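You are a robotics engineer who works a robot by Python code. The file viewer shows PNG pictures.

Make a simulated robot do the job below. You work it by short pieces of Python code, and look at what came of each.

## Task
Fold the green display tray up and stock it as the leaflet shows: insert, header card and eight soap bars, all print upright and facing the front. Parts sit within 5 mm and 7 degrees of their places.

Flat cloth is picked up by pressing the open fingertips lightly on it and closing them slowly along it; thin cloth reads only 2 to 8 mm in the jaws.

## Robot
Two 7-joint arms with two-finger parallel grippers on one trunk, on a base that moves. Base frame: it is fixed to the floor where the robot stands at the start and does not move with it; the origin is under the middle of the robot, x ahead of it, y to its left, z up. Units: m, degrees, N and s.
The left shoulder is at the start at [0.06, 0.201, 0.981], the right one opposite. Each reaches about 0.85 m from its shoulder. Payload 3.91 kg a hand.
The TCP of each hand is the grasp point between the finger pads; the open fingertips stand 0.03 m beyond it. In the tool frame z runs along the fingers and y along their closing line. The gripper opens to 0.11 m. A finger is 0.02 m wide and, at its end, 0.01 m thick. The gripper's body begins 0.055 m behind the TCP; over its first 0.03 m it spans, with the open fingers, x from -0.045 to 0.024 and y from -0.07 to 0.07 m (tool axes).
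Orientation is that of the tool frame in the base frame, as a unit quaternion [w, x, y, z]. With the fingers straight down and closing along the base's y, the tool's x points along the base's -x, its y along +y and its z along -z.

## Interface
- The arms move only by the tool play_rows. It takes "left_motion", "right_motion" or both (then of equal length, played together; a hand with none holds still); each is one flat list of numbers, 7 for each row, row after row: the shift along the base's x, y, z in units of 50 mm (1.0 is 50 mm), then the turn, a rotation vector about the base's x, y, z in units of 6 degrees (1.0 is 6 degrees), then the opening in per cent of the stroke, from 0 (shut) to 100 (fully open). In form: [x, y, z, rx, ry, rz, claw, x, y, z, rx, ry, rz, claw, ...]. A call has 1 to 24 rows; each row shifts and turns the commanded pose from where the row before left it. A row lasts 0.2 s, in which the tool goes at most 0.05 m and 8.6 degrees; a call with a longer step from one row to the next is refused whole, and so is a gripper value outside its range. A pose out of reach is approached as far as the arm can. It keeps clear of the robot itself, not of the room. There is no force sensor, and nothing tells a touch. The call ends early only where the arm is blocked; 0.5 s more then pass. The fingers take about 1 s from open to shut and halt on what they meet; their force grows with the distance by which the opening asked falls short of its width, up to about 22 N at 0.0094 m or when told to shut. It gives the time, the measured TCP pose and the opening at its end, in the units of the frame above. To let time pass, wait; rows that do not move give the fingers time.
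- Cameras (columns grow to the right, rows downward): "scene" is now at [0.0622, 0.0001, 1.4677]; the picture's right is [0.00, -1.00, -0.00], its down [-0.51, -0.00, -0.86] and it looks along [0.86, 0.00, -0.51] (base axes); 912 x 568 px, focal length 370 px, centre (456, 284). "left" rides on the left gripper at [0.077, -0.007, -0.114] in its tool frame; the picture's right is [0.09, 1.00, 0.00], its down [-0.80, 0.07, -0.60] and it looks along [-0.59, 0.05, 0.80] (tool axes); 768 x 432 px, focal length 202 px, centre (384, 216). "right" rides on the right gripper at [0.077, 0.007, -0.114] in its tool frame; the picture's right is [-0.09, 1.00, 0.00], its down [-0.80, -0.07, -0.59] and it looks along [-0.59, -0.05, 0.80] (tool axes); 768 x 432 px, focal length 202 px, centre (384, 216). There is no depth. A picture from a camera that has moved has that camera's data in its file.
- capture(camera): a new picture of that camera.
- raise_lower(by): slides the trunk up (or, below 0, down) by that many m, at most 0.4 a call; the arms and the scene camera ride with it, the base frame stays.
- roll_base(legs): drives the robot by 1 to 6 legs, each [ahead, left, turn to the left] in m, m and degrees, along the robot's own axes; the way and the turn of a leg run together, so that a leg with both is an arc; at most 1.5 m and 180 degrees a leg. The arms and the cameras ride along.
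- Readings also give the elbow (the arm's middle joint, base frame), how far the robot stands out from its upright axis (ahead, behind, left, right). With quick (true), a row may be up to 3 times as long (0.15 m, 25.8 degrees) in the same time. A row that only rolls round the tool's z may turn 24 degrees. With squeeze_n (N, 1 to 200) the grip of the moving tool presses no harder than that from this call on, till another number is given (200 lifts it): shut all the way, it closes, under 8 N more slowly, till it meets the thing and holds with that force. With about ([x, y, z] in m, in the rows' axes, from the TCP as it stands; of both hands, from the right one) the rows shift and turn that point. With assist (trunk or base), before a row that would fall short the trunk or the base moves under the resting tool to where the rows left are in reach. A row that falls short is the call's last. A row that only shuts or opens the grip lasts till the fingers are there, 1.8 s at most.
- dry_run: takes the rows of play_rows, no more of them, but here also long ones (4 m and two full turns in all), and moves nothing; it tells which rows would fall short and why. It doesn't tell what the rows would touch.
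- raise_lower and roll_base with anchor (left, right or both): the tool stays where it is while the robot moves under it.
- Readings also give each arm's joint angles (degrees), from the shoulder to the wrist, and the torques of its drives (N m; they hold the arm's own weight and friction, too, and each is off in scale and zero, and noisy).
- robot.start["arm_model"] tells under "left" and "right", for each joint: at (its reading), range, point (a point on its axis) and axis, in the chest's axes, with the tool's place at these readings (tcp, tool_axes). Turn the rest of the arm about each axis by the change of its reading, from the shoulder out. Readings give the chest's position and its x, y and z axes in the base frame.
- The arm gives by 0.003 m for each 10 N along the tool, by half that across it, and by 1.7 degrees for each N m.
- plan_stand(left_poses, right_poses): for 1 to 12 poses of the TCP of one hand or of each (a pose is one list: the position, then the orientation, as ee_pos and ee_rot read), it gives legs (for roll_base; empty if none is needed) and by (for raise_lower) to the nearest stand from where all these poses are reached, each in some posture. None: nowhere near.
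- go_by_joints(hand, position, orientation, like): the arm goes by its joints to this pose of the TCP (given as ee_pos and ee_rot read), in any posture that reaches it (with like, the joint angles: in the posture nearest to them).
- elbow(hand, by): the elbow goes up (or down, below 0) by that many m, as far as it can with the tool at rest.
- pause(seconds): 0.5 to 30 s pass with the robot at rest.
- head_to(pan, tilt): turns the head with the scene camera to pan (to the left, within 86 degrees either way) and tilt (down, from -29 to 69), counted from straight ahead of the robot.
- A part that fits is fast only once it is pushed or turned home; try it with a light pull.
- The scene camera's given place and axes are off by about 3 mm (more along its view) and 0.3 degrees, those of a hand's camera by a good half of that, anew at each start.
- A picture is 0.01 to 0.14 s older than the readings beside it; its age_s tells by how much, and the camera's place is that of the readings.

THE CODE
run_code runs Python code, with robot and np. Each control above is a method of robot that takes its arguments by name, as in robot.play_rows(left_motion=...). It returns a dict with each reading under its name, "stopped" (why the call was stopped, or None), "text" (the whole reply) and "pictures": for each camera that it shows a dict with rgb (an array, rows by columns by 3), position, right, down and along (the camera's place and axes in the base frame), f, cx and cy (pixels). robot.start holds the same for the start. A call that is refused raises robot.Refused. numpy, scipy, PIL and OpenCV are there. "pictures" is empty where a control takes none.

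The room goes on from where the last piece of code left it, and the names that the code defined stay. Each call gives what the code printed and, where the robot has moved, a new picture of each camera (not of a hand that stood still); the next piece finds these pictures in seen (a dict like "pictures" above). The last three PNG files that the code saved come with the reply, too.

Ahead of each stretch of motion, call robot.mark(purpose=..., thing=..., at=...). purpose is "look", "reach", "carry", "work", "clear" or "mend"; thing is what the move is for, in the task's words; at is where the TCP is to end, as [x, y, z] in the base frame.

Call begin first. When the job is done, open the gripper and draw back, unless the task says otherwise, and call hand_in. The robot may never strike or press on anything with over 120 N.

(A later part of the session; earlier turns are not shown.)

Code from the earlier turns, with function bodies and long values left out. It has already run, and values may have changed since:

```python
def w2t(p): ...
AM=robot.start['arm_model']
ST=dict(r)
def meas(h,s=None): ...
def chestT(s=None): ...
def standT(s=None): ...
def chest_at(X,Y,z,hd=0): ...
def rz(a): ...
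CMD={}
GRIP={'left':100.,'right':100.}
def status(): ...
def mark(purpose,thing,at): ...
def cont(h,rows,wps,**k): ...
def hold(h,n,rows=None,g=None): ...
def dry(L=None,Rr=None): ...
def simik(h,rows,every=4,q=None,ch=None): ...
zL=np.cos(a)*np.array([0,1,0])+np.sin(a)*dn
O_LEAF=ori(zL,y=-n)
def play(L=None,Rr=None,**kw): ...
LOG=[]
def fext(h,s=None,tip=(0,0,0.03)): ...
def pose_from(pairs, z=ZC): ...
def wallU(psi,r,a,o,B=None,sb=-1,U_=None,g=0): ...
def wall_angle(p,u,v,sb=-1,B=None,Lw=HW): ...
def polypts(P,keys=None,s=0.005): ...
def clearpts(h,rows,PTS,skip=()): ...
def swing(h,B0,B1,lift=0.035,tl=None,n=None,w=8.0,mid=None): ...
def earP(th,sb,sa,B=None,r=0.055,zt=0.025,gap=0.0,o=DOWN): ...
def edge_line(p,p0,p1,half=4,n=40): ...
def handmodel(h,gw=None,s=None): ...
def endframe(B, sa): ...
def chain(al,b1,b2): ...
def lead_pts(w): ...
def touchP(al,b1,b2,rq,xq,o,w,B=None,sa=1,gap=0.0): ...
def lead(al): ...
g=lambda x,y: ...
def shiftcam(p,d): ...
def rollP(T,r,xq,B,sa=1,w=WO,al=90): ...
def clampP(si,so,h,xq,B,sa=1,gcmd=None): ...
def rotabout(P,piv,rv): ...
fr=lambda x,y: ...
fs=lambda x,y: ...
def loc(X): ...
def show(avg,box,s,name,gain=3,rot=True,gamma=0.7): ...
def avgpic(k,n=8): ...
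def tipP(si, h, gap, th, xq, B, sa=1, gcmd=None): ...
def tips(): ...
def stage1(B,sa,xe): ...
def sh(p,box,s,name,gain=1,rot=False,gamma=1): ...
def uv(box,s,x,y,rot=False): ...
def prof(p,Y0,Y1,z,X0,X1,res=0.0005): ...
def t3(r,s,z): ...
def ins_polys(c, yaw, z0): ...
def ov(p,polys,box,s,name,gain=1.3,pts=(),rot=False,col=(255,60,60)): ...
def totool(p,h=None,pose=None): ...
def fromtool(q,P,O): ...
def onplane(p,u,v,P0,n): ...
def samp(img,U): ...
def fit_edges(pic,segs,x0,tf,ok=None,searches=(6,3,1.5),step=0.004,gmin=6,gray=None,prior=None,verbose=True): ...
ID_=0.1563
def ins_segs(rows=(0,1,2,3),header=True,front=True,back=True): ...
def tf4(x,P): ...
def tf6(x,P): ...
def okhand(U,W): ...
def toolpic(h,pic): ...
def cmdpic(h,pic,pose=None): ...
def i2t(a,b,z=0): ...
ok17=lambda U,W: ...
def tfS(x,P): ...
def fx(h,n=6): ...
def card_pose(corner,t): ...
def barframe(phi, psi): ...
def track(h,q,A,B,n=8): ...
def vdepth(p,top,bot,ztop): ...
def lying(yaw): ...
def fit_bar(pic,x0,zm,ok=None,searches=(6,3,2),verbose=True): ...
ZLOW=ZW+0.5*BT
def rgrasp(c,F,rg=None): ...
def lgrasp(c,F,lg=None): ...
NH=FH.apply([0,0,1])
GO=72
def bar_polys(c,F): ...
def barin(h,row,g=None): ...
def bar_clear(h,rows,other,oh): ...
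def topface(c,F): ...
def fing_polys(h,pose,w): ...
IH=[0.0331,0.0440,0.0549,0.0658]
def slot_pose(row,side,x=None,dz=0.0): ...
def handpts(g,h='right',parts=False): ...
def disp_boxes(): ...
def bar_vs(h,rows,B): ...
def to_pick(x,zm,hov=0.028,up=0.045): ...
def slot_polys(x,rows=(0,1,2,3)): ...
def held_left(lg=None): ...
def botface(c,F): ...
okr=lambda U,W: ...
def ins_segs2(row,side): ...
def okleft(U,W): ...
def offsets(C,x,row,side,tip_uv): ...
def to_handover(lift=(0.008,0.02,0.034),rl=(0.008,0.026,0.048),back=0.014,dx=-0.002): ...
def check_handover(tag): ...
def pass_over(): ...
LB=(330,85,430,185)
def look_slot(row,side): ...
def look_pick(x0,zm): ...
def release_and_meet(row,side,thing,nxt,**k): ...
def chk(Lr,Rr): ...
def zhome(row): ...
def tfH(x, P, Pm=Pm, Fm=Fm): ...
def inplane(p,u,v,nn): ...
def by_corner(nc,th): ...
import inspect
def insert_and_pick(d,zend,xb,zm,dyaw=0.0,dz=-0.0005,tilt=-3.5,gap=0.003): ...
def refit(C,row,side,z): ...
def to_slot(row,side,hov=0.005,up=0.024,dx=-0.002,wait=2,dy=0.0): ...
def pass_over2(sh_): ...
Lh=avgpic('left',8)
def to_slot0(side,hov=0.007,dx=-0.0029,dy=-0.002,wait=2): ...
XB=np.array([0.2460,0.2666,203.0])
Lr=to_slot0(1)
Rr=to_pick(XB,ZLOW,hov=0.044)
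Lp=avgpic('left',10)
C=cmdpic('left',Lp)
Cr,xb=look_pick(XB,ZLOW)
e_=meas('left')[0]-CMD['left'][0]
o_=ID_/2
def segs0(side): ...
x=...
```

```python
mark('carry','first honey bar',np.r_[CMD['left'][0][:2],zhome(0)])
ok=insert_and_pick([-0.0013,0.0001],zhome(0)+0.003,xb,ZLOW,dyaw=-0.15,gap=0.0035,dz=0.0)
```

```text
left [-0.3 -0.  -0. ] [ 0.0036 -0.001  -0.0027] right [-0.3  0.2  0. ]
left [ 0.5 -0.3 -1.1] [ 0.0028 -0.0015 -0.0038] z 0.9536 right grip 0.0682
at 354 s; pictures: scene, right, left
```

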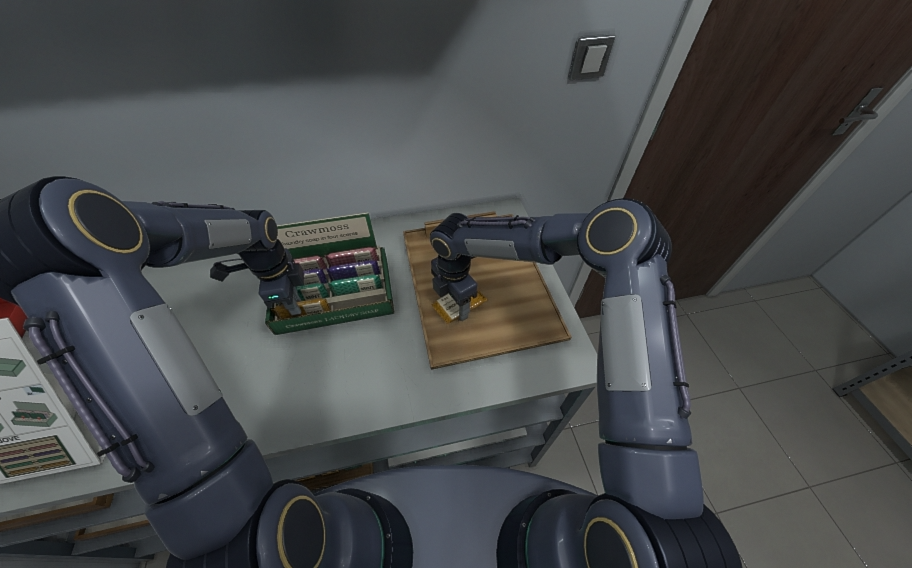

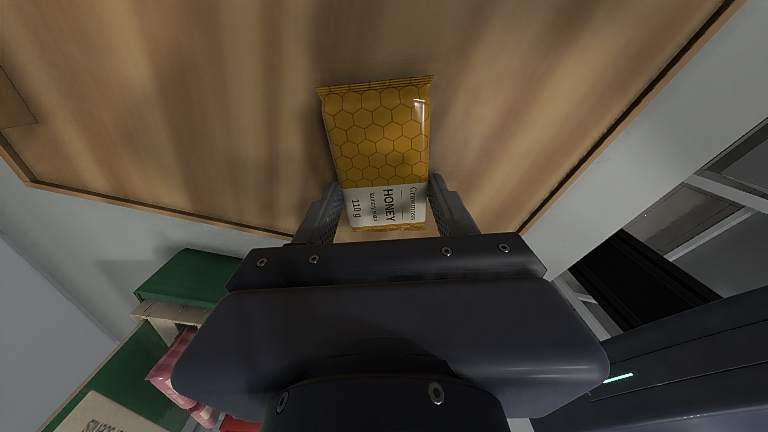

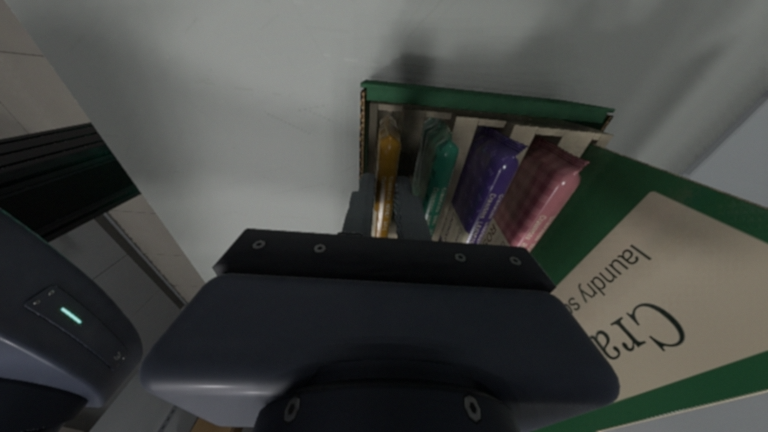

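```python
Lr,Rr=release_and_meet(0,1,'first honey bar','second honey bar'); print(len(Lr)); dry(Lr,Rr)
```

```text
hand-hand (0.008, 23, array([-0.01 , -0.023,  0.03 ]), array([0.01 , 0.014, 0.002]))
bar-hand mm [285, 284, 280, 274, 253, 232, 206, 178, 151, 125, 103, 84, 69, 60, 52, 44, 39, 32, 25, 21, 12, 9, 9, 9] lowest [0.877, 0.895, 0.917, 0.917, 0.917, 0.917, 0.917, 0.918]
{('bar1+1', 'fing'): (0.0118, 0), ('bar0+1', 'fing'): (0.0195, 0)}
bar vs {}
24
dry 24 rows: every row is in reach
at 354 s; pictures: scene, left
```

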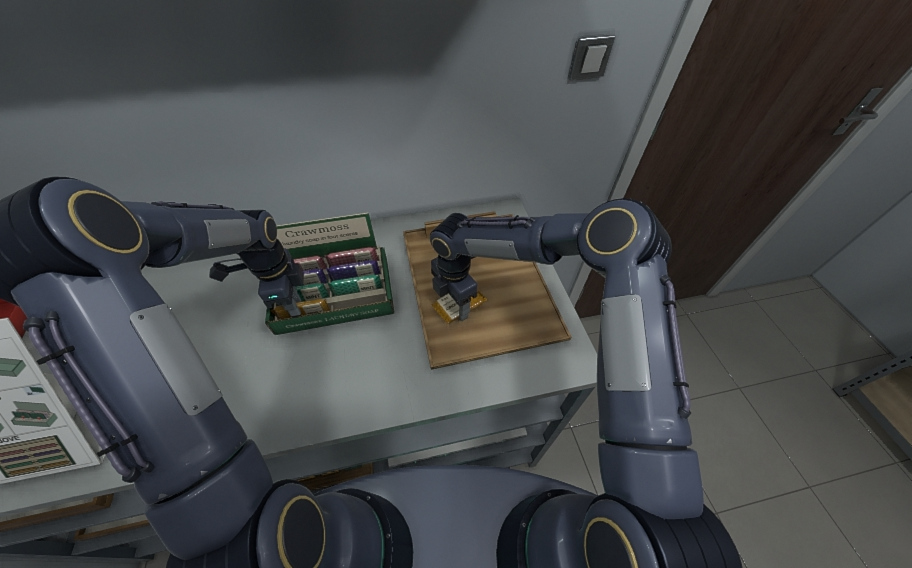

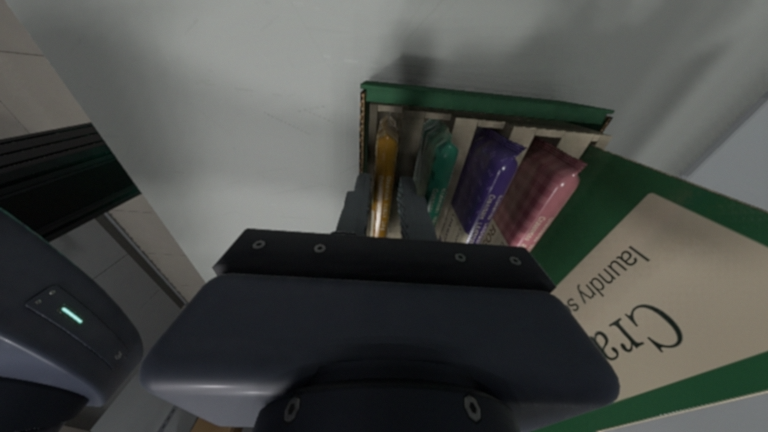

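```python
n=len(Lr); Lr=[(r[0]+NH*0.002*min(1,max(0,(i-4)/8)),r[1],r[2]) for i,r in enumerate(Lr)]
play(Lr,Rr); L,S=check_handover(''); print(ST['right_grip_width'],ST['left_grip_width'])
```

```text
0.0682 0.0354
at 360 s; pictures: scene, right, left, a.png
```

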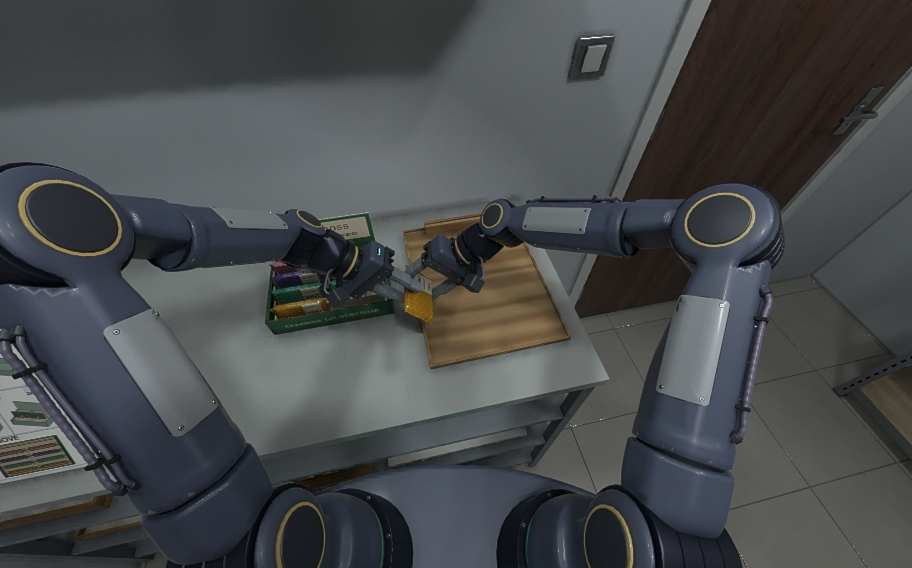

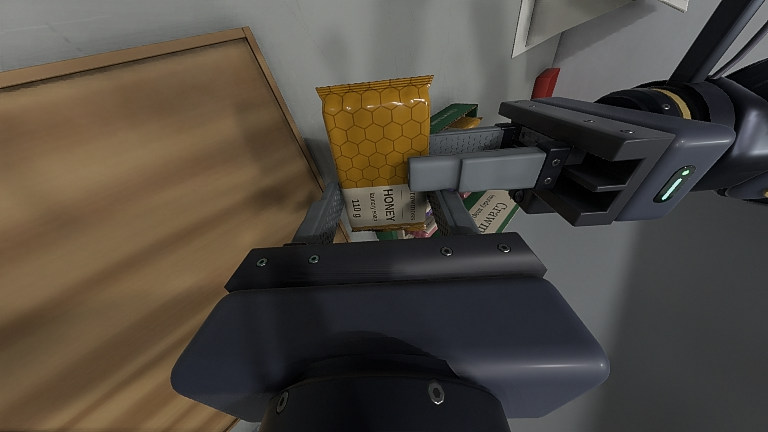

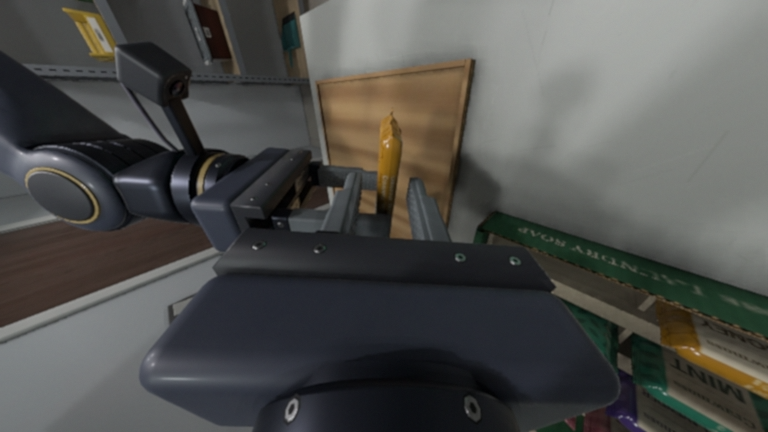

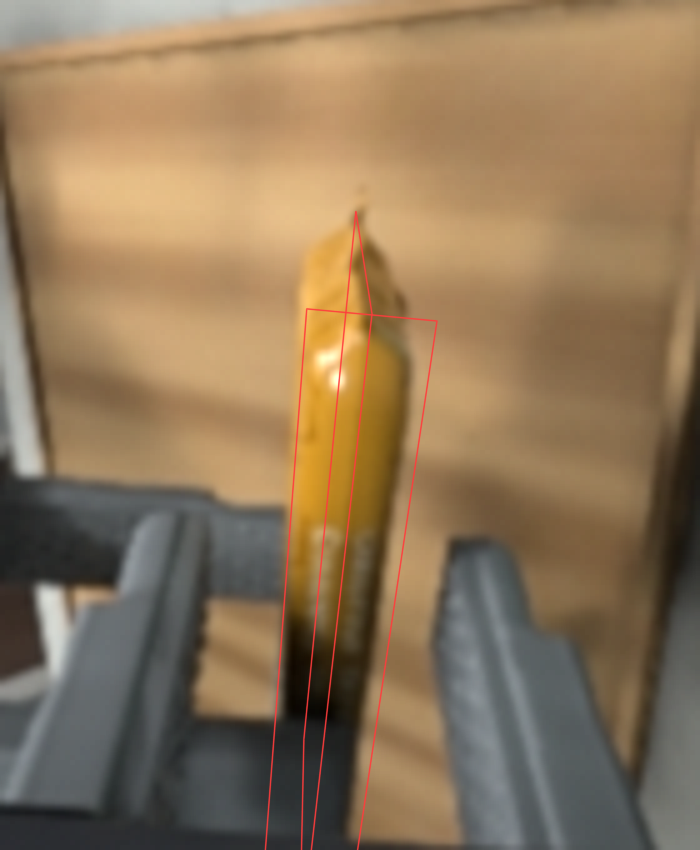

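```python
for n in ['G_LEAF','LEAF_SHIFT','zL','LEAF0']: print(n,globals().get(n))
print(O_LEAF.as_matrix().round(3))
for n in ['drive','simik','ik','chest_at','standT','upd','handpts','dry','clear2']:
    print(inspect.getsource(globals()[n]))
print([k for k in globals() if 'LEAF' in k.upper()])
print(type(LOG),len(LOG), LOG[0].keys() if isinstance(LOG[0],dict) else LOG[0])
```

```text
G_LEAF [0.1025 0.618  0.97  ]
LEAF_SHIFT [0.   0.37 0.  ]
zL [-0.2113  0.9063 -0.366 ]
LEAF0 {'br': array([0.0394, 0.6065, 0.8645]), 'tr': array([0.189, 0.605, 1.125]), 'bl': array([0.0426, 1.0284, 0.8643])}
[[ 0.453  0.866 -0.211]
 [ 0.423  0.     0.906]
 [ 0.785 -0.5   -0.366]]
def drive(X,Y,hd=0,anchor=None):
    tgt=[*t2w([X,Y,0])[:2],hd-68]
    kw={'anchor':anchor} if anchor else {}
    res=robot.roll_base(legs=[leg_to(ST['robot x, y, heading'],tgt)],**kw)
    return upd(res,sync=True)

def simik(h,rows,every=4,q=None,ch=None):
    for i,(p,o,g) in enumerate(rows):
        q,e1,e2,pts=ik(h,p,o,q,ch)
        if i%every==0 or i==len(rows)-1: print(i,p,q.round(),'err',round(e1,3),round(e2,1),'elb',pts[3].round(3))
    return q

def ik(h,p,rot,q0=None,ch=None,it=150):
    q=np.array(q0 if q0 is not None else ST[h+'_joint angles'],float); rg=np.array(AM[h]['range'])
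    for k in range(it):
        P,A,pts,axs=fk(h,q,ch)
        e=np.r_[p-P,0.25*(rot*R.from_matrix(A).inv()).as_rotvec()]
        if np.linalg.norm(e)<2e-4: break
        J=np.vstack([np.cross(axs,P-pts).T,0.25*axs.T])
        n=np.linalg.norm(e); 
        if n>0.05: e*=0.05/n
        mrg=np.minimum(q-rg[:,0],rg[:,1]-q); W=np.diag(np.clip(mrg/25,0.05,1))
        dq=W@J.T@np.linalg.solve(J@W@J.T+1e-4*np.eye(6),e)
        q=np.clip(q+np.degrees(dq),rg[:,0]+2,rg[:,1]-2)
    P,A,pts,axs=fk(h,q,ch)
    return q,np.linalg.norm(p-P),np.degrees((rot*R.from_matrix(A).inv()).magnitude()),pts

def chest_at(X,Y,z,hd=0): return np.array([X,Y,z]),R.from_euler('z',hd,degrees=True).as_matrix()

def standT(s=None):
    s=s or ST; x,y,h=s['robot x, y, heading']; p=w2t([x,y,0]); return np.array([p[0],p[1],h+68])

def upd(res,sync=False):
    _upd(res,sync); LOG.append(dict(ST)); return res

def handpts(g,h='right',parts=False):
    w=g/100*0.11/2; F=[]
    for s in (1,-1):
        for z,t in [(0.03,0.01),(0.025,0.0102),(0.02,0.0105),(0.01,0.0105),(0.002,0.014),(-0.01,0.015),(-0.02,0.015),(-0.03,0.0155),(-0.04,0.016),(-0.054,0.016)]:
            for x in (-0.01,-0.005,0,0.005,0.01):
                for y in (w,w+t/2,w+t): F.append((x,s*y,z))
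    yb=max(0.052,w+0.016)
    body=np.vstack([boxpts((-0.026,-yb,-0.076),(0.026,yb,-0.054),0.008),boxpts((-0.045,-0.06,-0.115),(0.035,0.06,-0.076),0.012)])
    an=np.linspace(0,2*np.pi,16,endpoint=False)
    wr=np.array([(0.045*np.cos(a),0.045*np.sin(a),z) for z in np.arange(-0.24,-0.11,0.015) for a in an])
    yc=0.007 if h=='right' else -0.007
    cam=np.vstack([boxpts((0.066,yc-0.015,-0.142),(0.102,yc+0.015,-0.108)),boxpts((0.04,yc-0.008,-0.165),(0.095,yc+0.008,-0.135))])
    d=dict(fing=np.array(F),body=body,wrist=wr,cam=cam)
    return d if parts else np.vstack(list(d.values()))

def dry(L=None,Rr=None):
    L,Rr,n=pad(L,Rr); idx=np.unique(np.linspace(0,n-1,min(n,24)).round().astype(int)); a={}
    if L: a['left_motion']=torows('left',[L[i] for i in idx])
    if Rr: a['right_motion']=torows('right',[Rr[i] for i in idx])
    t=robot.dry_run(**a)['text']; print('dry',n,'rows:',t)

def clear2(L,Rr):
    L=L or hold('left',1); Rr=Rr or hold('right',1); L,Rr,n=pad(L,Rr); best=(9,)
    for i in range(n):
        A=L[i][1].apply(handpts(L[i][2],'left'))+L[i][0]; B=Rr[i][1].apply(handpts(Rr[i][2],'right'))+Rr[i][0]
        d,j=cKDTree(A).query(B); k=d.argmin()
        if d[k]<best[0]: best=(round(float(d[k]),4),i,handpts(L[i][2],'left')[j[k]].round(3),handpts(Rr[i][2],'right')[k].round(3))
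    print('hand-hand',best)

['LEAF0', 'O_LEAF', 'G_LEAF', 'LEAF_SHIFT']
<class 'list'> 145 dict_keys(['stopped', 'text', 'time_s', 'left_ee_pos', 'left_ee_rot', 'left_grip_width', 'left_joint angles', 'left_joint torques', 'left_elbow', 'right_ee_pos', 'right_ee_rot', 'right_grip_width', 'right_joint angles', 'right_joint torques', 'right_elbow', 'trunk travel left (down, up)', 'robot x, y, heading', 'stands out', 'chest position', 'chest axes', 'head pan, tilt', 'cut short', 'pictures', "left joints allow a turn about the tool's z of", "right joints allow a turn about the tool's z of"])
at 360 s; pictures: none, as the robot has not moved
```

```python
for i,s in enumerate(LOG[:16]):
    p=w2t(s['right_ee_pos']); pl=w2t(s['left_ee_pos'])
    print(i,s['time_s'],'stand',standT(s).round(3),'z',s['chest position'][2],'R',p.round(4),s['right_grip_width'],s['right_joint angles'],'L',pl.round(3),s['head pan, tilt'])
print(AM['right']['range'])
status()
```

```text
0 24.6 stand [-0.34   0.717  0.   ] z 0.9811 R [0.0994 0.9887 0.9697] 0.0327 [-29.2, 58.2, 9.0, 76.0, 59.1, 46.9, 102.5] L [-0.051  0.982  1.141] [-0.1, 48.0]
1 27.7 stand [-0.34   0.717  0.   ] z 0.9811 R [0.2179 0.8598 0.9855] 0.0675 [-30.2, 64.4, -3.7, 36.3, 15.4, 85.6, 71.7] L [-0.05   0.982  1.141] [-0.1, 48.0]
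2 31.1 stand [-0.34   0.717  0.   ] z 0.9811 R [0.387  0.848  0.9105] 0.0876 [-31.1, 77.2, -11.2, 28.5, -12.3, 48.4, 9.1] L [-0.05   0.982  1.141] [-0.1, 48.0]
3 32.2 stand [-0.34   0.717  0.   ] z 0.9812 R [0.3872 0.8482 0.8937] 0.0877 [-30.9, 77.8, -11.4, 30.5, -12.4, 45.6, 9.7] L [-0.051  0.982  1.141] [-0.1, 48.0]
4 36.1 stand [-0.34   0.717  0.   ] z 0.9807 R [0.1785 0.6042 0.8925] 0.0878 [-39.0, 31.5, -31.9, 114.4, -17.8, 5.5, 13.8] L [-0.05   0.982  1.141] [-0.1, 48.0]
5 40.4 stand [-0.34   0.717  0.   ] z 0.9803 R [0.0479 0.4696 0.9916] 0.0114 [-39.4, -12.2, -34.5, 124.4, -30.1, 40.2, 2.5] L [0.304 0.73  0.907] [-0.1, 48.0]
6 41.3 stand [-0.34   0.717  0.   ] z 0.9804 R [0.0476 0.4697 0.9917] 0.0114 [-39.4, -12.2, -34.6, 124.4, -30.1, 40.2, 2.4] L [0.305 0.729 0.894] [-0.1, 48.0]
7 44.8 stand [-0.34   0.717  0.   ] z 0.9814 R [0.0478 0.4696 0.9915] 0.0114 [-39.5, -12.0, -34.7, 124.3, -30.0, 40.1, 2.3] L [0.081 0.674 0.894] [-0.1, 48.0]
8 48.6 stand [-0.495  0.688  0.2  ] z 0.9814 R [-0.1053  0.4432  0.9925] 0.0114 [-39.5, -12.1, -34.7, 124.4, -30.0, 40.1, 2.3] L [0.081 0.675 0.892] [-0.1, 48.0]
9 51.6 stand [-0.495  0.688  0.3  ] z 0.9805 R [-0.0643  0.5654  0.8453] 0.0 [-25.4, 31.4, -7.9, 137.8, -137.5, 37.4, 146.8] L [0.08  0.675 0.894] [-0.1, 48.0]
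10 54.7 stand [-0.495  0.688  0.2  ] z 0.9814 R [-0.0224  0.5652  0.9164] 0.0 [-34.8, 21.6, -16.5, 127.4, -106.8, 24.3, 113.2] L [0.084 0.675 0.893] [-0.1, 48.0]
11 56.3 stand [-0.495  0.688  0.3  ] z 0.9815 R [-0.0425  0.5632  0.889 ] 0.0 [-26.6, 22.6, -10.7, 133.3, -129.1, 25.5, 129.6] L [0.084 0.675 0.893] [-0.1, 48.0]
12 58.9 stand [-0.495  0.688  0.2  ] z 0.9806 R [0.024  0.569  0.9163] 0.0 [-31.9, 26.4, -19.2, 119.4, -111.2, 15.8, 110.8] L [0.084 0.675 0.893] [-0.1, 48.0]
13 61.5 stand [-0.495  0.688  0.2  ] z 0.9805 R [-0.1258  0.4984  1.0018] 0.0 [-43.1, -15.4, -20.3, 135.0, -56.9, 38.1, 49.4] L [0.084 0.675 0.893] [-0.1, 48.0]
14 64.4 stand [-0.495  0.688  0.2  ] z 0.9807 R [0.0377 0.5623 0.9098] 0.0 [-33.5, 28.6, -24.8, 114.8, -84.7, 9.0, 82.6] L [0.084 0.675 0.893] [-0.1, 48.0]
15 66.8 stand [-0.495  0.688  0.3  ] z 0.9805 R [-0.1262  0.4977  1.0035] 0.0 [-37.4, -15.3, -15.7, 134.8, -54.0, 37.2, 46.8] L [0.084 0.675 0.893] [-0.1, 48.0]
[[-129.0, 129.0], [-84.0, 118.0], [-147.0, 147.0], [2.0, 152.0], [-164.0, 164.0], [-115.0, 115.0], [-172.0, 172.0]]
left pos [0.1943 0.39   1.0335] err mm [ 1.8 -3.  -2.1] deg [ 0.1 -0.1  0.3] w 0.0354 q [7.9, 34.0, 4.3, 102.3, 31.6, 46.9, -23.2] tau [-3.72, -12.58, 2.96, -4.23, 0.54, 0.4, -0.02] elb [0.015 0.649 1.394]
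right pos [0.2122 0.3384 1.0163] err mm [-0.3 -2.9 -0.5] deg [-0.2  0.2  0.3] w 0.0682 q [6.3, 55.4, 32.4, 87.7, -2.3, 39.0, 10.9] tau [-5.78, -15.0, 5.45, -4.05, 0.59, -0.15, 0.01] elb [-0.026  0.026  1.311]
stand [ -0.2952   0.3851 -11.7   ] chest z 1.1394 t 359.8
at 360 s; pictures: none, as the robot has not moved
```

```python
print(chestT(ST))
GS=np.array([0.1005,0.988,0.97]); GE=np.array([0.1005,0.618,0.97])
def leafrows(): return [(GS-zL*0.07,O_LEAF,40),(GS,O_LEAF,40)]+[(GS+(GE-GS)*k,O_LEAF,0) for k in (0.25,0.5,0.75,1)]+[(GE-zL*0.06,O_LEAF,40)]
ch0=chestT(ST); off=ch0[0]-np.r_[standT()[:2],0]; print(off)
for X,Y,hd,z in [(-0.34,0.717,0,0.981),(-0.32,0.72,0,1.14),(-0.31,0.72,-11.7,1.14),(-0.32,0.70,0,1.14),(-0.32,0.66,10,1.14),(-0.32,0.72,0,1.05)]:
    print(X,Y,hd,z); ch=chest_at(X,Y,z,hd)
    simik('right',leafrows(),every=1,q=[-29.2,58.2,9.0,76.0,59.1,46.9,102.5],ch=ch)
```

```text
(array([-0.2906,  0.3854,  1.1394]), array([[ 0.9781,  0.208 ,  0.0024],
       [-0.208 ,  0.9781, -0.0002],
       [-0.0024, -0.0003,  1.    ]]))
[0.0046 0.0003 1.1394]
-0.34 0.717 0 0.981
0 [0.1153 0.9246 0.9956] [-24.  52.   7.  79.  57.  54. 103.] err 0.0 0.0 elb [-0.04   0.546  1.216]
1 [0.1005 0.988  0.97  ] [-29.  59.   9.  75.  59.  47. 103.] err 0.0 0.0 elb [-0.029  0.589  1.194]
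2 [0.1005 0.8955 0.97  ] [-20.  50.   8.  87.  58.  52.  96.] err 0.0 0.0 elb [-0.039  0.524  1.217]
3 [0.1005 0.803  0.97  ] [-11.  42.   6.  95.  55.  60.  91.] err 0.0 0.0 elb [-0.059  0.471  1.232]
4 [0.1005 0.7105 0.97  ] [-2. 36.  2. 97. 51. 69. 88.] err 0.0 0.0 elb [-0.081  0.43   1.24 ]
5 [0.1005 0.618  0.97  ] [ 7. 33. -1. 95. 45. 81. 84.] err 0.0 0.0 elb [-0.098  0.399  1.24 ]
6 [0.1132 0.5636 0.992 ] [11. 32. -3. 88. 43. 90. 86.] err 0.0 0.0 elb [-0.104  0.386  1.238]
-0.32 0.72 0 1.14
0 [0.1153 0.9246 0.9956] [-16.  67.  11.  85.  63.  44.  79.] err 0.0 0.0 elb [0.039 0.554 1.292]
1 [0.1005 0.988  0.97  ] [-21.  75.  14.  79.  66.  39.  79.] err 0.0 0.0 elb [0.044 0.6   1.261]
2 [0.1005 0.8955 0.97  ] [-11.  68.  12.  91.  64.  43.  72.] err 0.0 0.0 elb [0.045 0.532 1.282]
3 [0.1005 0.803  0.97  ] [-2. 61.  8. 98. 59. 50. 68.] err 0.0 0.0 elb [0.034 0.473 1.299]
4 [0.1005 0.7105 0.97  ] [  6.  55.   3. 100.  52.  59.  66.] err 0.0 0.0 elb [0.015 0.425 1.311]
5 [0.1005 0.618  0.97  ] [14. 52. -2. 98. 45. 69. 65.] err 0.0 0.0 elb [-0.005  0.386  1.316]
6 [0.1132 0.5636 0.992 ] [17. 49. -5. 93. 41. 78. 67.] err 0.0 0.0 elb [-0.02   0.371  1.324]
-0.31 0.72 -11.7 1.14
0 [0.1153 0.9246 0.9956] [-27.  74.  12.  77.  58.  48.  85.] err 0.0 0.0 elb [0.012 0.556 1.277]
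1 [0.1005 0.988  0.97  ] [-32.  82.  14.  70.  60.  43.  86.] err 0.0 0.0 elb [0.014 0.602 1.246]
2 [0.1005 0.8955 0.97  ] [-22.  74.  13.  82.  59.  46.  79.] err 0.0 0.0 elb [0.018 0.533 1.269]
3 [0.1005 0.803  0.97  ] [-13.  68.   9.  90.  55.  52.  74.] err 0.0 0.0 elb [0.009 0.472 1.286]
4 [0.1005 0.7105 0.97  ] [-5. 62.  5. 93. 50. 60. 72.] err 0.0 0.0 elb [-0.008  0.421  1.297]
5 [0.1005 0.618  0.97  ] [ 3. 59.  0. 91. 43. 70. 70.] err 0.0 0.0 elb [-0.027  0.38   1.301]
6 [0.1132 0.5636 0.992 ] [ 6. 56. -2. 86. 40. 79. 72.] err 0.0 0.0 elb [-0.04   0.363  1.309]
-0.32 0.7 0 1.14
0 [0.1153 0.9246 0.9956] [-18.  69.  12.  83.  63.  43.  81.] err 0.0 0.0 elb [0.039 0.548 1.287]
1 [0.1005 0.988  0.97  ] [-23.  77.  14.  75.  65.  39.  81.] err 0.0 0.0 elb [0.041 0.595 1.255]
2 [0.1005 0.8955 0.97  ] [-13.  69.  13.  88.  64.  42.  73.] err 0.0 0.0 elb [0.046 0.525 1.277]
3 [0.1005 0.803  0.97  ] [-4. 62.  9. 97. 60. 48. 69.] err 0.0 0.0 elb [0.037 0.465 1.295]
4 [0.1005 0.7105 0.97  ] [  4.  56.   4. 100.  54.  57.  67.] err 0.0 0.0 elb [0.019 0.414 1.309]
5 [0.1005 0.618  0.97  ] [13. 52. -1. 99. 46. 67. 65.] err 0.0 0.0 elb [-0.001  0.373  1.315]
6 [0.1132 0.5636 0.992 ] [16. 49. -4. 95. 42. 76. 67.] err 0.0 0.0 elb [-0.017  0.357  1.326]
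-0.32 0.66 10 1.14
0 [0.1153 0.9246 0.9956] [-12.  66.  13.  86.  69.  38.  76.] err 0.0 0.0 elb [0.068 0.537 1.291]
1 [0.1005 0.988  0.97  ] [-17.  75.  14.  78.  71.  34.  76.] err 0.0 0.0 elb [0.068 0.586 1.257]
2 [0.1005 0.8955 0.97  ] [-7. 67. 14. 92. 71. 37. 68.] err 0.0 0.0 elb [0.078 0.515 1.279]
3 [0.1005 0.803  0.97  ] [  3.  59.  11. 102.  67.  43.  63.] err 0.0 0.0 elb [0.07  0.452 1.299]
4 [0.1005 0.7105 0.97  ] [ 11.  53.   6. 107.  60.  52.  61.] err 0.0 0.0 elb [0.052 0.4   1.316]
5 [0.1005 0.618  0.97  ] [ 20.  48.  -0. 107.  51.  62.  60.] err 0.0 0.0 elb [0.031 0.358 1.326]
6 [0.1132 0.5636 0.992 ] [ 23.  43.  -4. 104.  46.  71.  63.] err 0.0 0.0 elb [0.011 0.341 1.341]
-0.32 0.72 0 1.05
0 [0.1153 0.9246 0.9956] [-20.  56.  10.  86.  61.  48.  91.] err 0.0 0.0 elb [0.002 0.546 1.26 ]
1 [0.1005 0.988  0.97  ] [-25.  64.  12.  81.  63.  42.  90.] err 0.0 0.0 elb [0.013 0.591 1.234]
2 [0.1005 0.8955 0.97  ] [-16.  56.  11.  93.  62.  46.  84.] err 0.0 0.0 elb [0.007 0.525 1.256]
3 [0.1005 0.803  0.97  ] [ -7.  48.   8. 100.  58.  54.  80.] err 0.0 0.0 elb [-0.011  0.469  1.272]
4 [0.1005 0.7105 0.97  ] [  2.  43.   4. 103.  51.  63.  77.] err 0.0 0.0 elb [-0.033  0.425  1.282]
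5 [0.1005 0.618  0.97  ] [ 11.  39.  -1. 101.  45.  75.  74.] err 0.0 0.0 elb [-0.053  0.391  1.284]
6 [0.1132 0.5636 0.992 ] [15. 37. -3. 95. 41. 84. 77.] err 0.0 0.0 elb [-0.065  0.378  1.287]
at 360 s; pictures: none, as the robot has not moved
```

```python
s=robot.start
print(s['left_ee_pos'],s['left_ee_rot'],s['left_joint angles'],s['chest position'])
def rel2T(p,o=None,st=None):
    st=standT() if st is None else st; Rz=rz(st[2]); P=Rz.apply([p[0],p[1],0])+[st[0],st[1],p[2]]
    return P if o is None else (P,Rz*o)
STAND_L=np.array([-0.32,0.70,0.0])
RP=rel2T([0.42,0.04,1.04],O_LEAF); print(RP[0])
p0,o0=CMD['right']
Rr=cont('right',[(p0+NH*d,o0,GO) for d in (0.010,0.030)],[(p0+NH*0.06+[0,-0.02,0],o0,GO),(RP[0],RP[1],40)],v=0.036,w=8.0,rnd=0.45)
Lr=to_slot0(-1,dx=-0.0035,dy=-0.0025)
Lr=[(r[0],r[1],0) for r in Lr]
chk(Lr,Rr); q=simik('right',Rr)
for r in Lr[-7:]:
    B_=barin('left',r); print(r[0].round(4),B_.min(0).round(4),B_.max(0).round(4))
print(CMD['left'][1].as_matrix().round(2), lgrasp(*slot_pose(0,-1))[1].as_matrix().round(2))
```

```text
[0.4168, 0.1607, 1.1083] [-0.001, 0.0, 1.0, 0.0] [-26.1, 12.9, -3.4, 82.8, -17.7, 92.1, 23.3] [0.002, 0.0005, 0.9805]
[0.1242 0.3391 1.04  ]
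16 19
dry 19 rows: every row is in reach
hand-hand (0.0071, 0, array([-0.01 , -0.   ,  0.002]), array([0.01 , 0.045, 0.03 ]))
bar-hand mm [5, 14, 32, 61, 63, 65, 68, 71, 75, 80, 86, 94, 102, 109, 123, 133, 135, 137, 139] lowest [0.972, 0.972, 0.969, 0.964, 0.958, 0.954, 0.95, 0.946]
{('bar1-1', 'fing'): (0.018, 15)}
bar vs {'wall': (-0.0114, 15), 'st0': (0.0075, 15), 'st1': (0.0027, 15), 'bar1+1': (0.0194, 15), 'bar1-1': (0.018, 15), 'bar0+1': (0.0073, 15)}
right lowest [1.018, 1.014, 1.01, 1.006, 1.002]
0 [0.2115 0.3343 1.0238] [ 7. 54. 33. 88. -2. 39. 11.] err 0.0 0.0 elb [-0.029  0.023  1.313]
4 [0.1983 0.2853 1.0572] [12. 48. 33. 88.  3. 50. 17.] err 0.0 0.0 elb [-0.059  0.002  1.333]
8 [0.1763 0.3013 1.0521] [ 9. 49. 28. 89. 13. 54. 40.] err 0.0 0.0 elb [-0.052  0.012  1.333]
12 [0.1544 0.3172 1.047 ] [ 9. 50. 25. 93. 25. 54. 60.] err 0.0 0.0 elb [-0.049  0.013  1.33 ]
16 [0.1324 0.3332 1.0419] [ 10.  50.  23. 100.  38.  51.  78.] err 0.0 0.0 elb [-0.05   0.009  1.328]
18 [0.1242 0.3391 1.04  ] [ 11.  50.  23. 103.  43.  49.  84.] err 0.0 0.0 elb [-0.051  0.007  1.327]
[0.2424 0.4578 1.0278] [0.198  0.3736 0.9415] [0.2824 0.4968 1.0274]
[0.2491 0.4664 1.0268] [0.211  0.384  0.9401] [0.2825 0.5082 1.0245]
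[0.2557 0.4751 1.0258] [0.225  0.3953 0.9395] [0.2824 0.5189 1.021 ]
[0.2624 0.4837 1.0248] [0.2398 0.4072 0.9395] [0.282  0.5289 1.0171]
[0.2691 0.4924 1.0237] [0.2554 0.4199 0.9403] [0.2815 0.5382 1.0129]
[0.2736 0.5008 1.0038] [0.2656 0.431  0.9218] [0.2818 0.5466 0.9908]
[0.2741 0.5036 0.9871] [0.266  0.4338 0.9051] [0.2823 0.5494 0.9741]
[[-0.99  0.1  -0.1 ]
 [ 0.14  0.7  -0.7 ]
 [-0.   -0.71 -0.71]] [[-0.  1.  0.]
 [ 1.  0.  0.]
 [ 0.  0. -1.]]
at 360 s; pictures: scene
```

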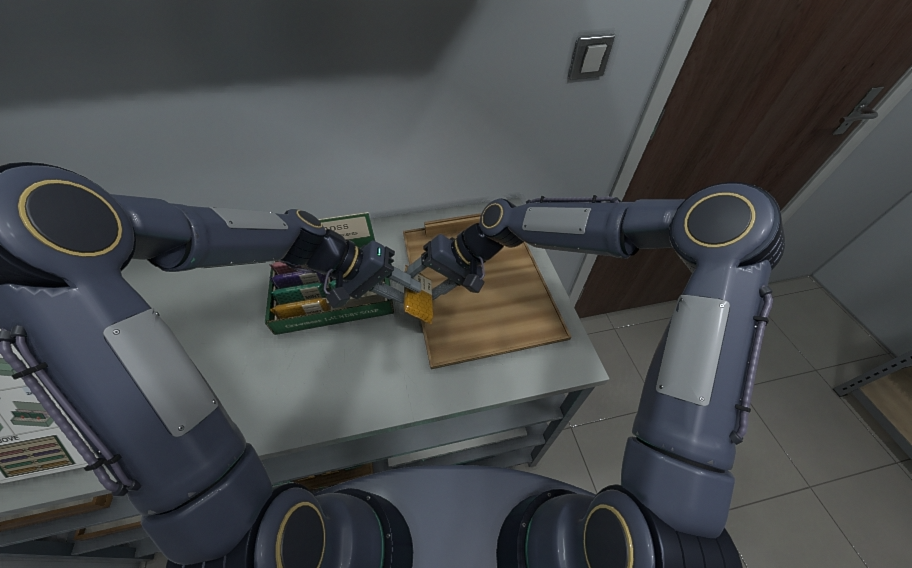

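```python
mark('carry','second honey bar',lgrasp(*slot_pose(0,-1,dz=0.007))[0])
pass_over()
Lh=avgpic('left',8); ov(cmdpic('left',Lh),botface(*held_left())+topface(*held_left()),LB,11,'c.png',gain=1.5)
c,F=slot_pose(0,-1,dz=0.007); P,O=lgrasp(c+[-0.0038,-0.0022,0],F)
Lr=cont('left',hold('left',2),[(P+[-0.001,-0.001,0.038],O,0),(P,O,0)],v=0.036,w=8.0,rnd=0.35)
p0,o0=CMD['right']
Rr=cont('right',[(p0+NH*d,o0,GO) for d in (0.010,0.030)],[(p0+NH*0.06+[0,-0.02,0],o0,GO),(RP[0],RP[1],40)],v=0.036,w=8.0,rnd=0.45)
chk(Lr,Rr)
for r in Lr[-4:]:
    B_=barin('left',r); print(r[0].round(4),B_.min(0).round(4),B_.max(0).round(4))
```

```text
left 0.0154 right 0.0794
16 19
dry 19 rows: every row is in reach
hand-hand (0.0071, 0, array([-0.01 , -0.   ,  0.002]), array([0.01 , 0.045, 0.03 ]))
bar-hand mm [5, 14, 32, 62, 64, 66, 69, 72, 76, 82, 88, 96, 104, 112, 125, 133, 135, 137, 139] lowest [0.972, 0.972, 0.969, 0.964, 0.959, 0.954, 0.95, 0.947]
{('bar1-1', 'fing'): (0.0183, 15)}
bar vs {'wall': (-0.0114, 15), 'st0': (0.0075, 15), 'st1': (0.003, 15), 'bar1+1': (0.0196, 15), 'bar1-1': (0.0183, 15), 'bar0+1': (0.007, 15)}
right lowest [1.018, 1.014, 1.01, 1.006, 1.002]
[0.2623 0.4885 1.0265] [0.24   0.4122 0.9413] [0.2817 0.5338 1.0188]
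[0.269  0.4977 1.0256] [0.2555 0.4253 0.9422] [0.2812 0.5435 1.0146]
[0.2733 0.5034 1.0041] [0.2653 0.4337 0.9221] [0.2815 0.5492 0.9911]
[0.2738 0.5039 0.9871] [0.2657 0.4341 0.9051] [0.282  0.5497 0.9741]
at 362 s; pictures: scene, right, left, c.png
```

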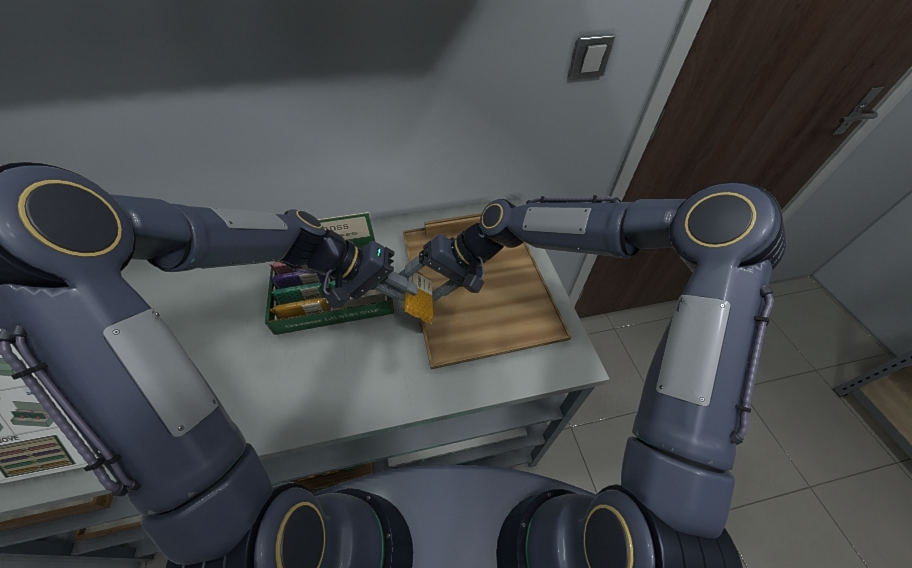

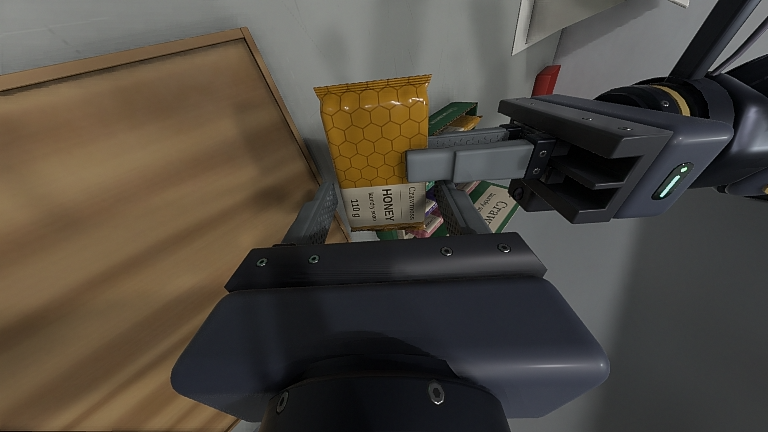

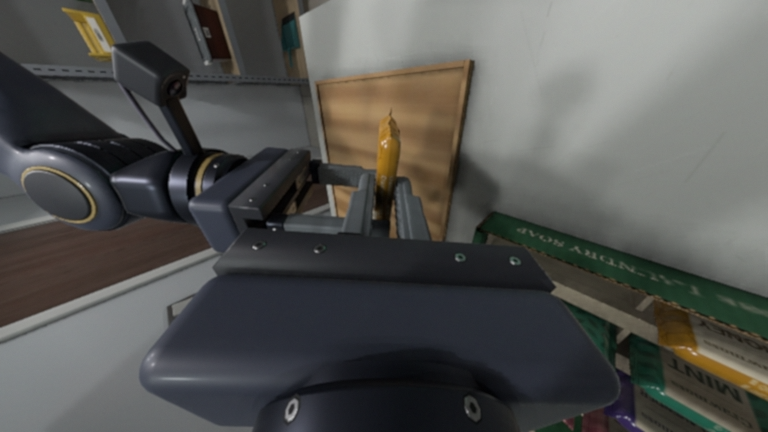

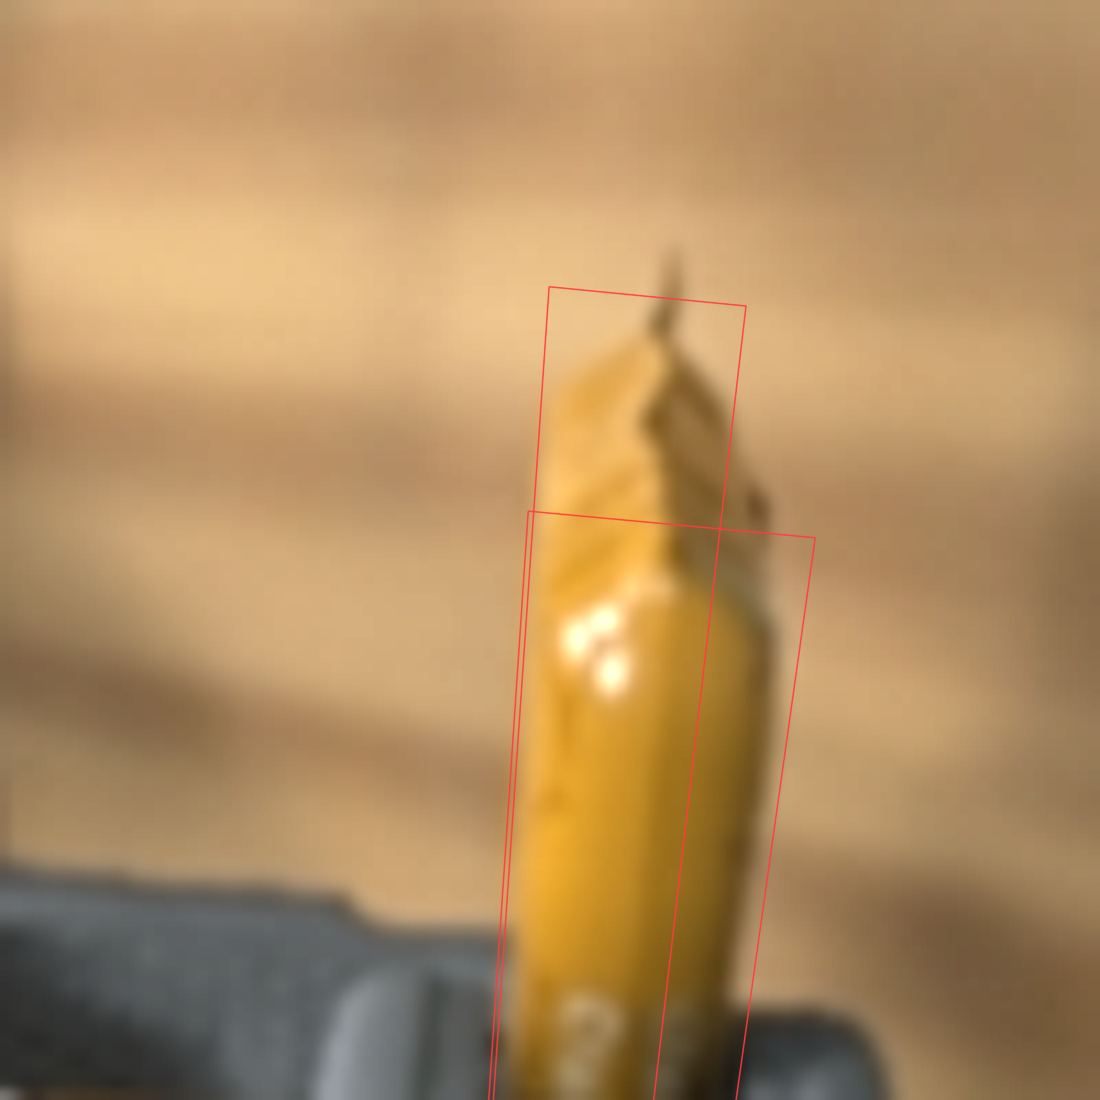

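```python
mark('carry','second honey bar',Lr[-1][0]); play(Lr,Rr)
Lp=avgpic('left',10); C=cmdpic('left',Lp); e_=meas('left')[0]-CMD['left'][0]; print(fext('left'),e_.round(4))
x=np.array([0.3365,0.5552,0.868,0.05])
ov(C,slot_polys(x)+botface(*held_left()),(350,40,490,200),6.5,'b.png',gain=1.8)
ov(C,[],(350,40,490,200),6.5,'c.png',gain=1.8)
```

```text
[ 0.  -0.2 -0.9] [ 0.0023 -0.0015 -0.003 ]
at 367 s; pictures: scene, right, left, b.png, c.png
```

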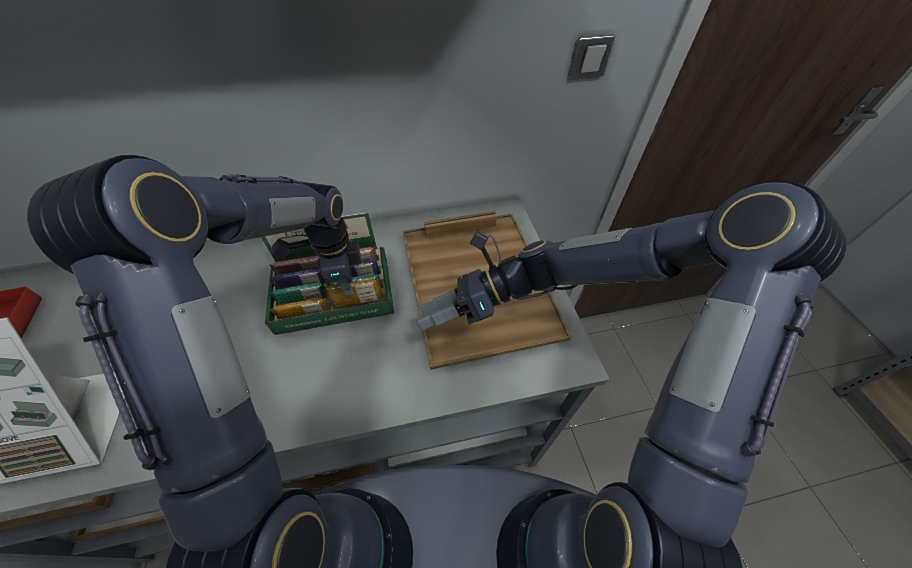

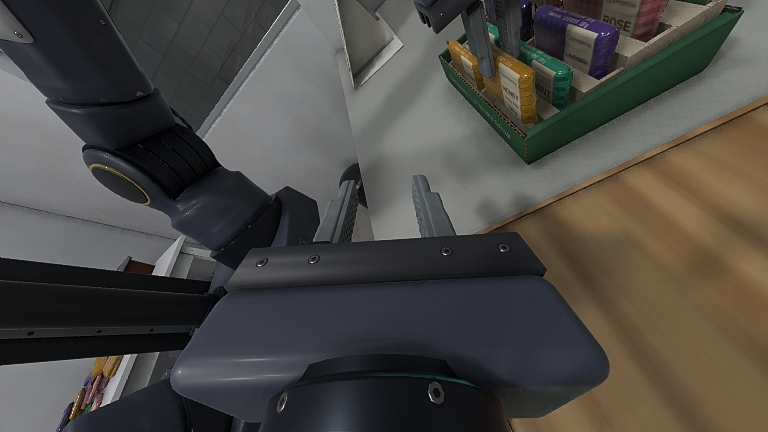

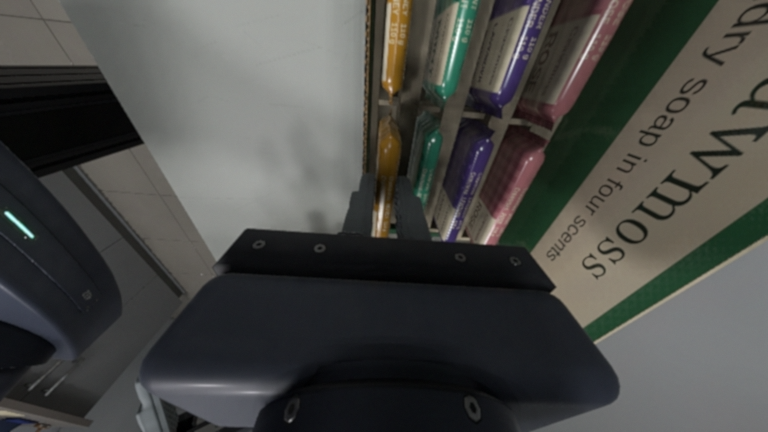

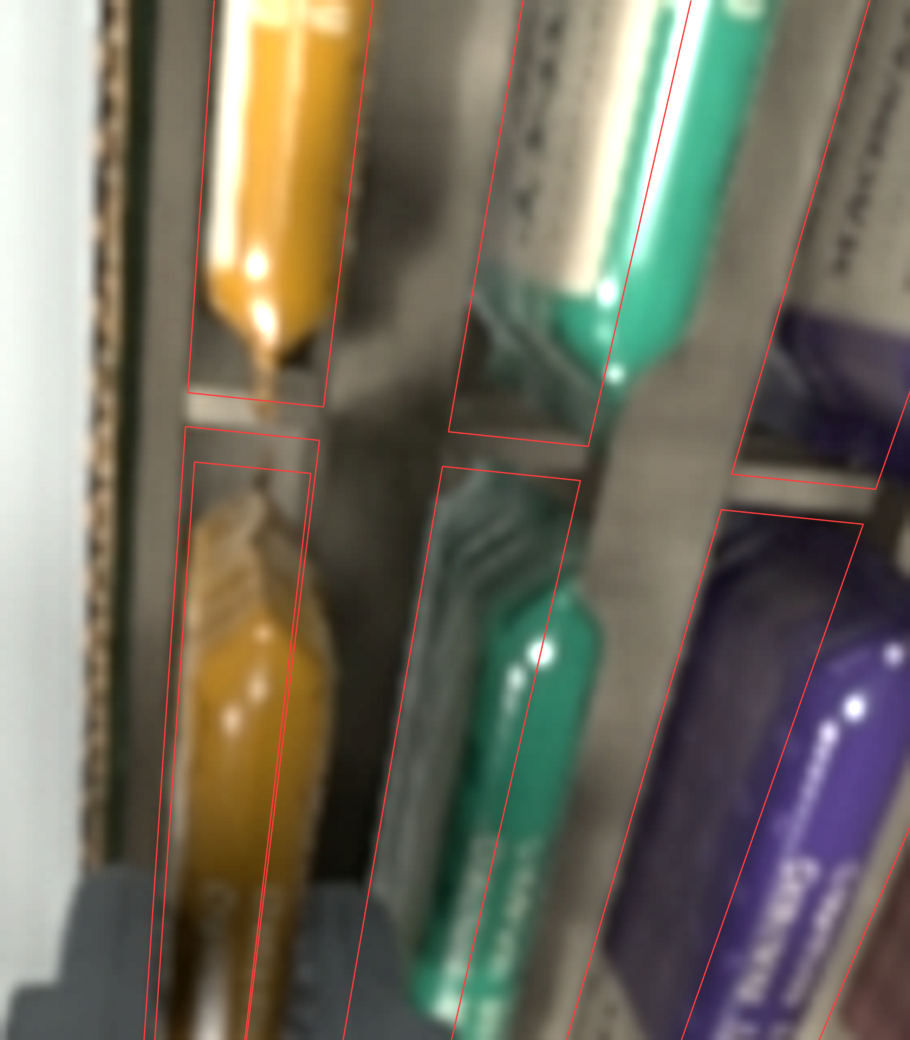

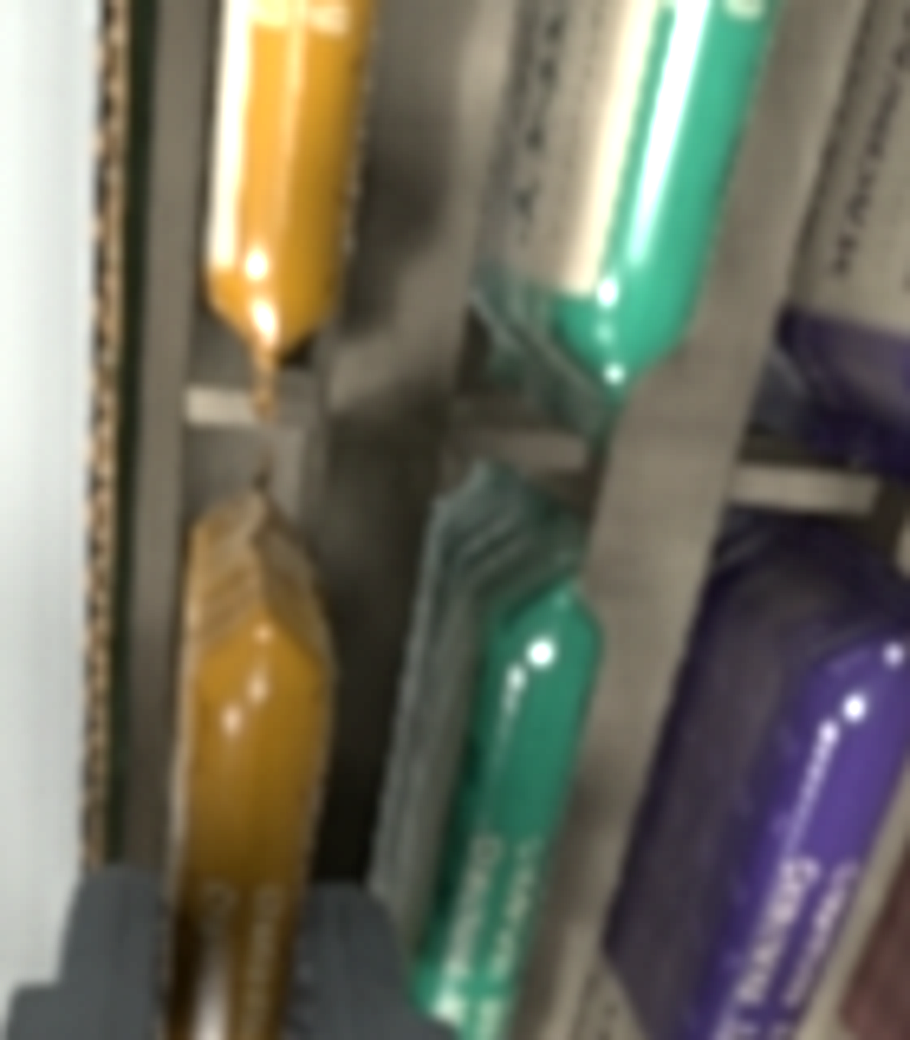

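```python
s0=0.0058-o_; s2=0.0058+0.0672-o_
S0=[((s0+0.002,0.002,IH[0]),(s0+0.008,0.002,IH[0]),(0,-1,0)),((s0+0.002,-0.002,IH[0]),(s0+0.008,-0.002,IH[0]),(0,1,0)),
    ((s2+0.003,0.002,IH[2]),(s2+0.015,0.002,IH[2]),(0,-1,0)),((s2+0.003,-0.002,IH[2]),(s2+0.015,-0.002,IH[2]),(0,1,0)),
    ((s0,0.004,IH[0]),(s0,0.012,IH[0]),(-1,0,0)),((s2,-0.06,IH[2]),(s2,-0.004,IH[2]),(-1,0,0))]
x=fit_edges(C,S0,np.array([0.3365,0.5556,0.868,0.05]),tf4,None,searches=(2,1.5,1.5),gmin=2,step=0.0015,prior=lambda x:[(x[2]-0.868)*2e3,(x[3]-0.05)*5]); print(x.round(4))
d=offsets(C,x,0,-1,uv(LB,11,660,248)); print(held_left()[0], slot_pose(0,-1,x)[0])
```

```text
n 66 rms px 0.19 per seg {0: -0.1, 1: 0.01, 2: 0.21, 3: 0.15, 4: -0.49, 5: 0.02}
[0.3366 0.5563 0.8685 0.3264]
tip [0.2741 0.5532 0.9058] in bar [-0.0613 -0.0338 -0.0006] slot end [0.2733 0.554  0.9016] end-tip [-0.0008  0.0008 -0.0042] hand yaw 0.28 insert yaw 0.33
[0.2738 0.4919 0.9396] [0.2737 0.4952 0.9361]
at 367 s; pictures: none, as the robot has not moved
```

```python
mark('carry','second honey bar',np.r_[CMD['left'][0][:2],zhome(0)])
ok=insert_and_pick([-0.0005,-0.0004],zhome(0)+0.003,None,ZLOW,dyaw=-0.1,gap=0.0037)
```

```text
left [-0.  -0.4 -0.5] [ 0.0031 -0.0019 -0.0024] right [-0.1 -0.1 -0.2]
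left [-0.  -0.1 -0.9] [ 0.0018 -0.001  -0.0036] z 0.9536 right grip 0.0445
at 369 s; pictures: scene, left
```

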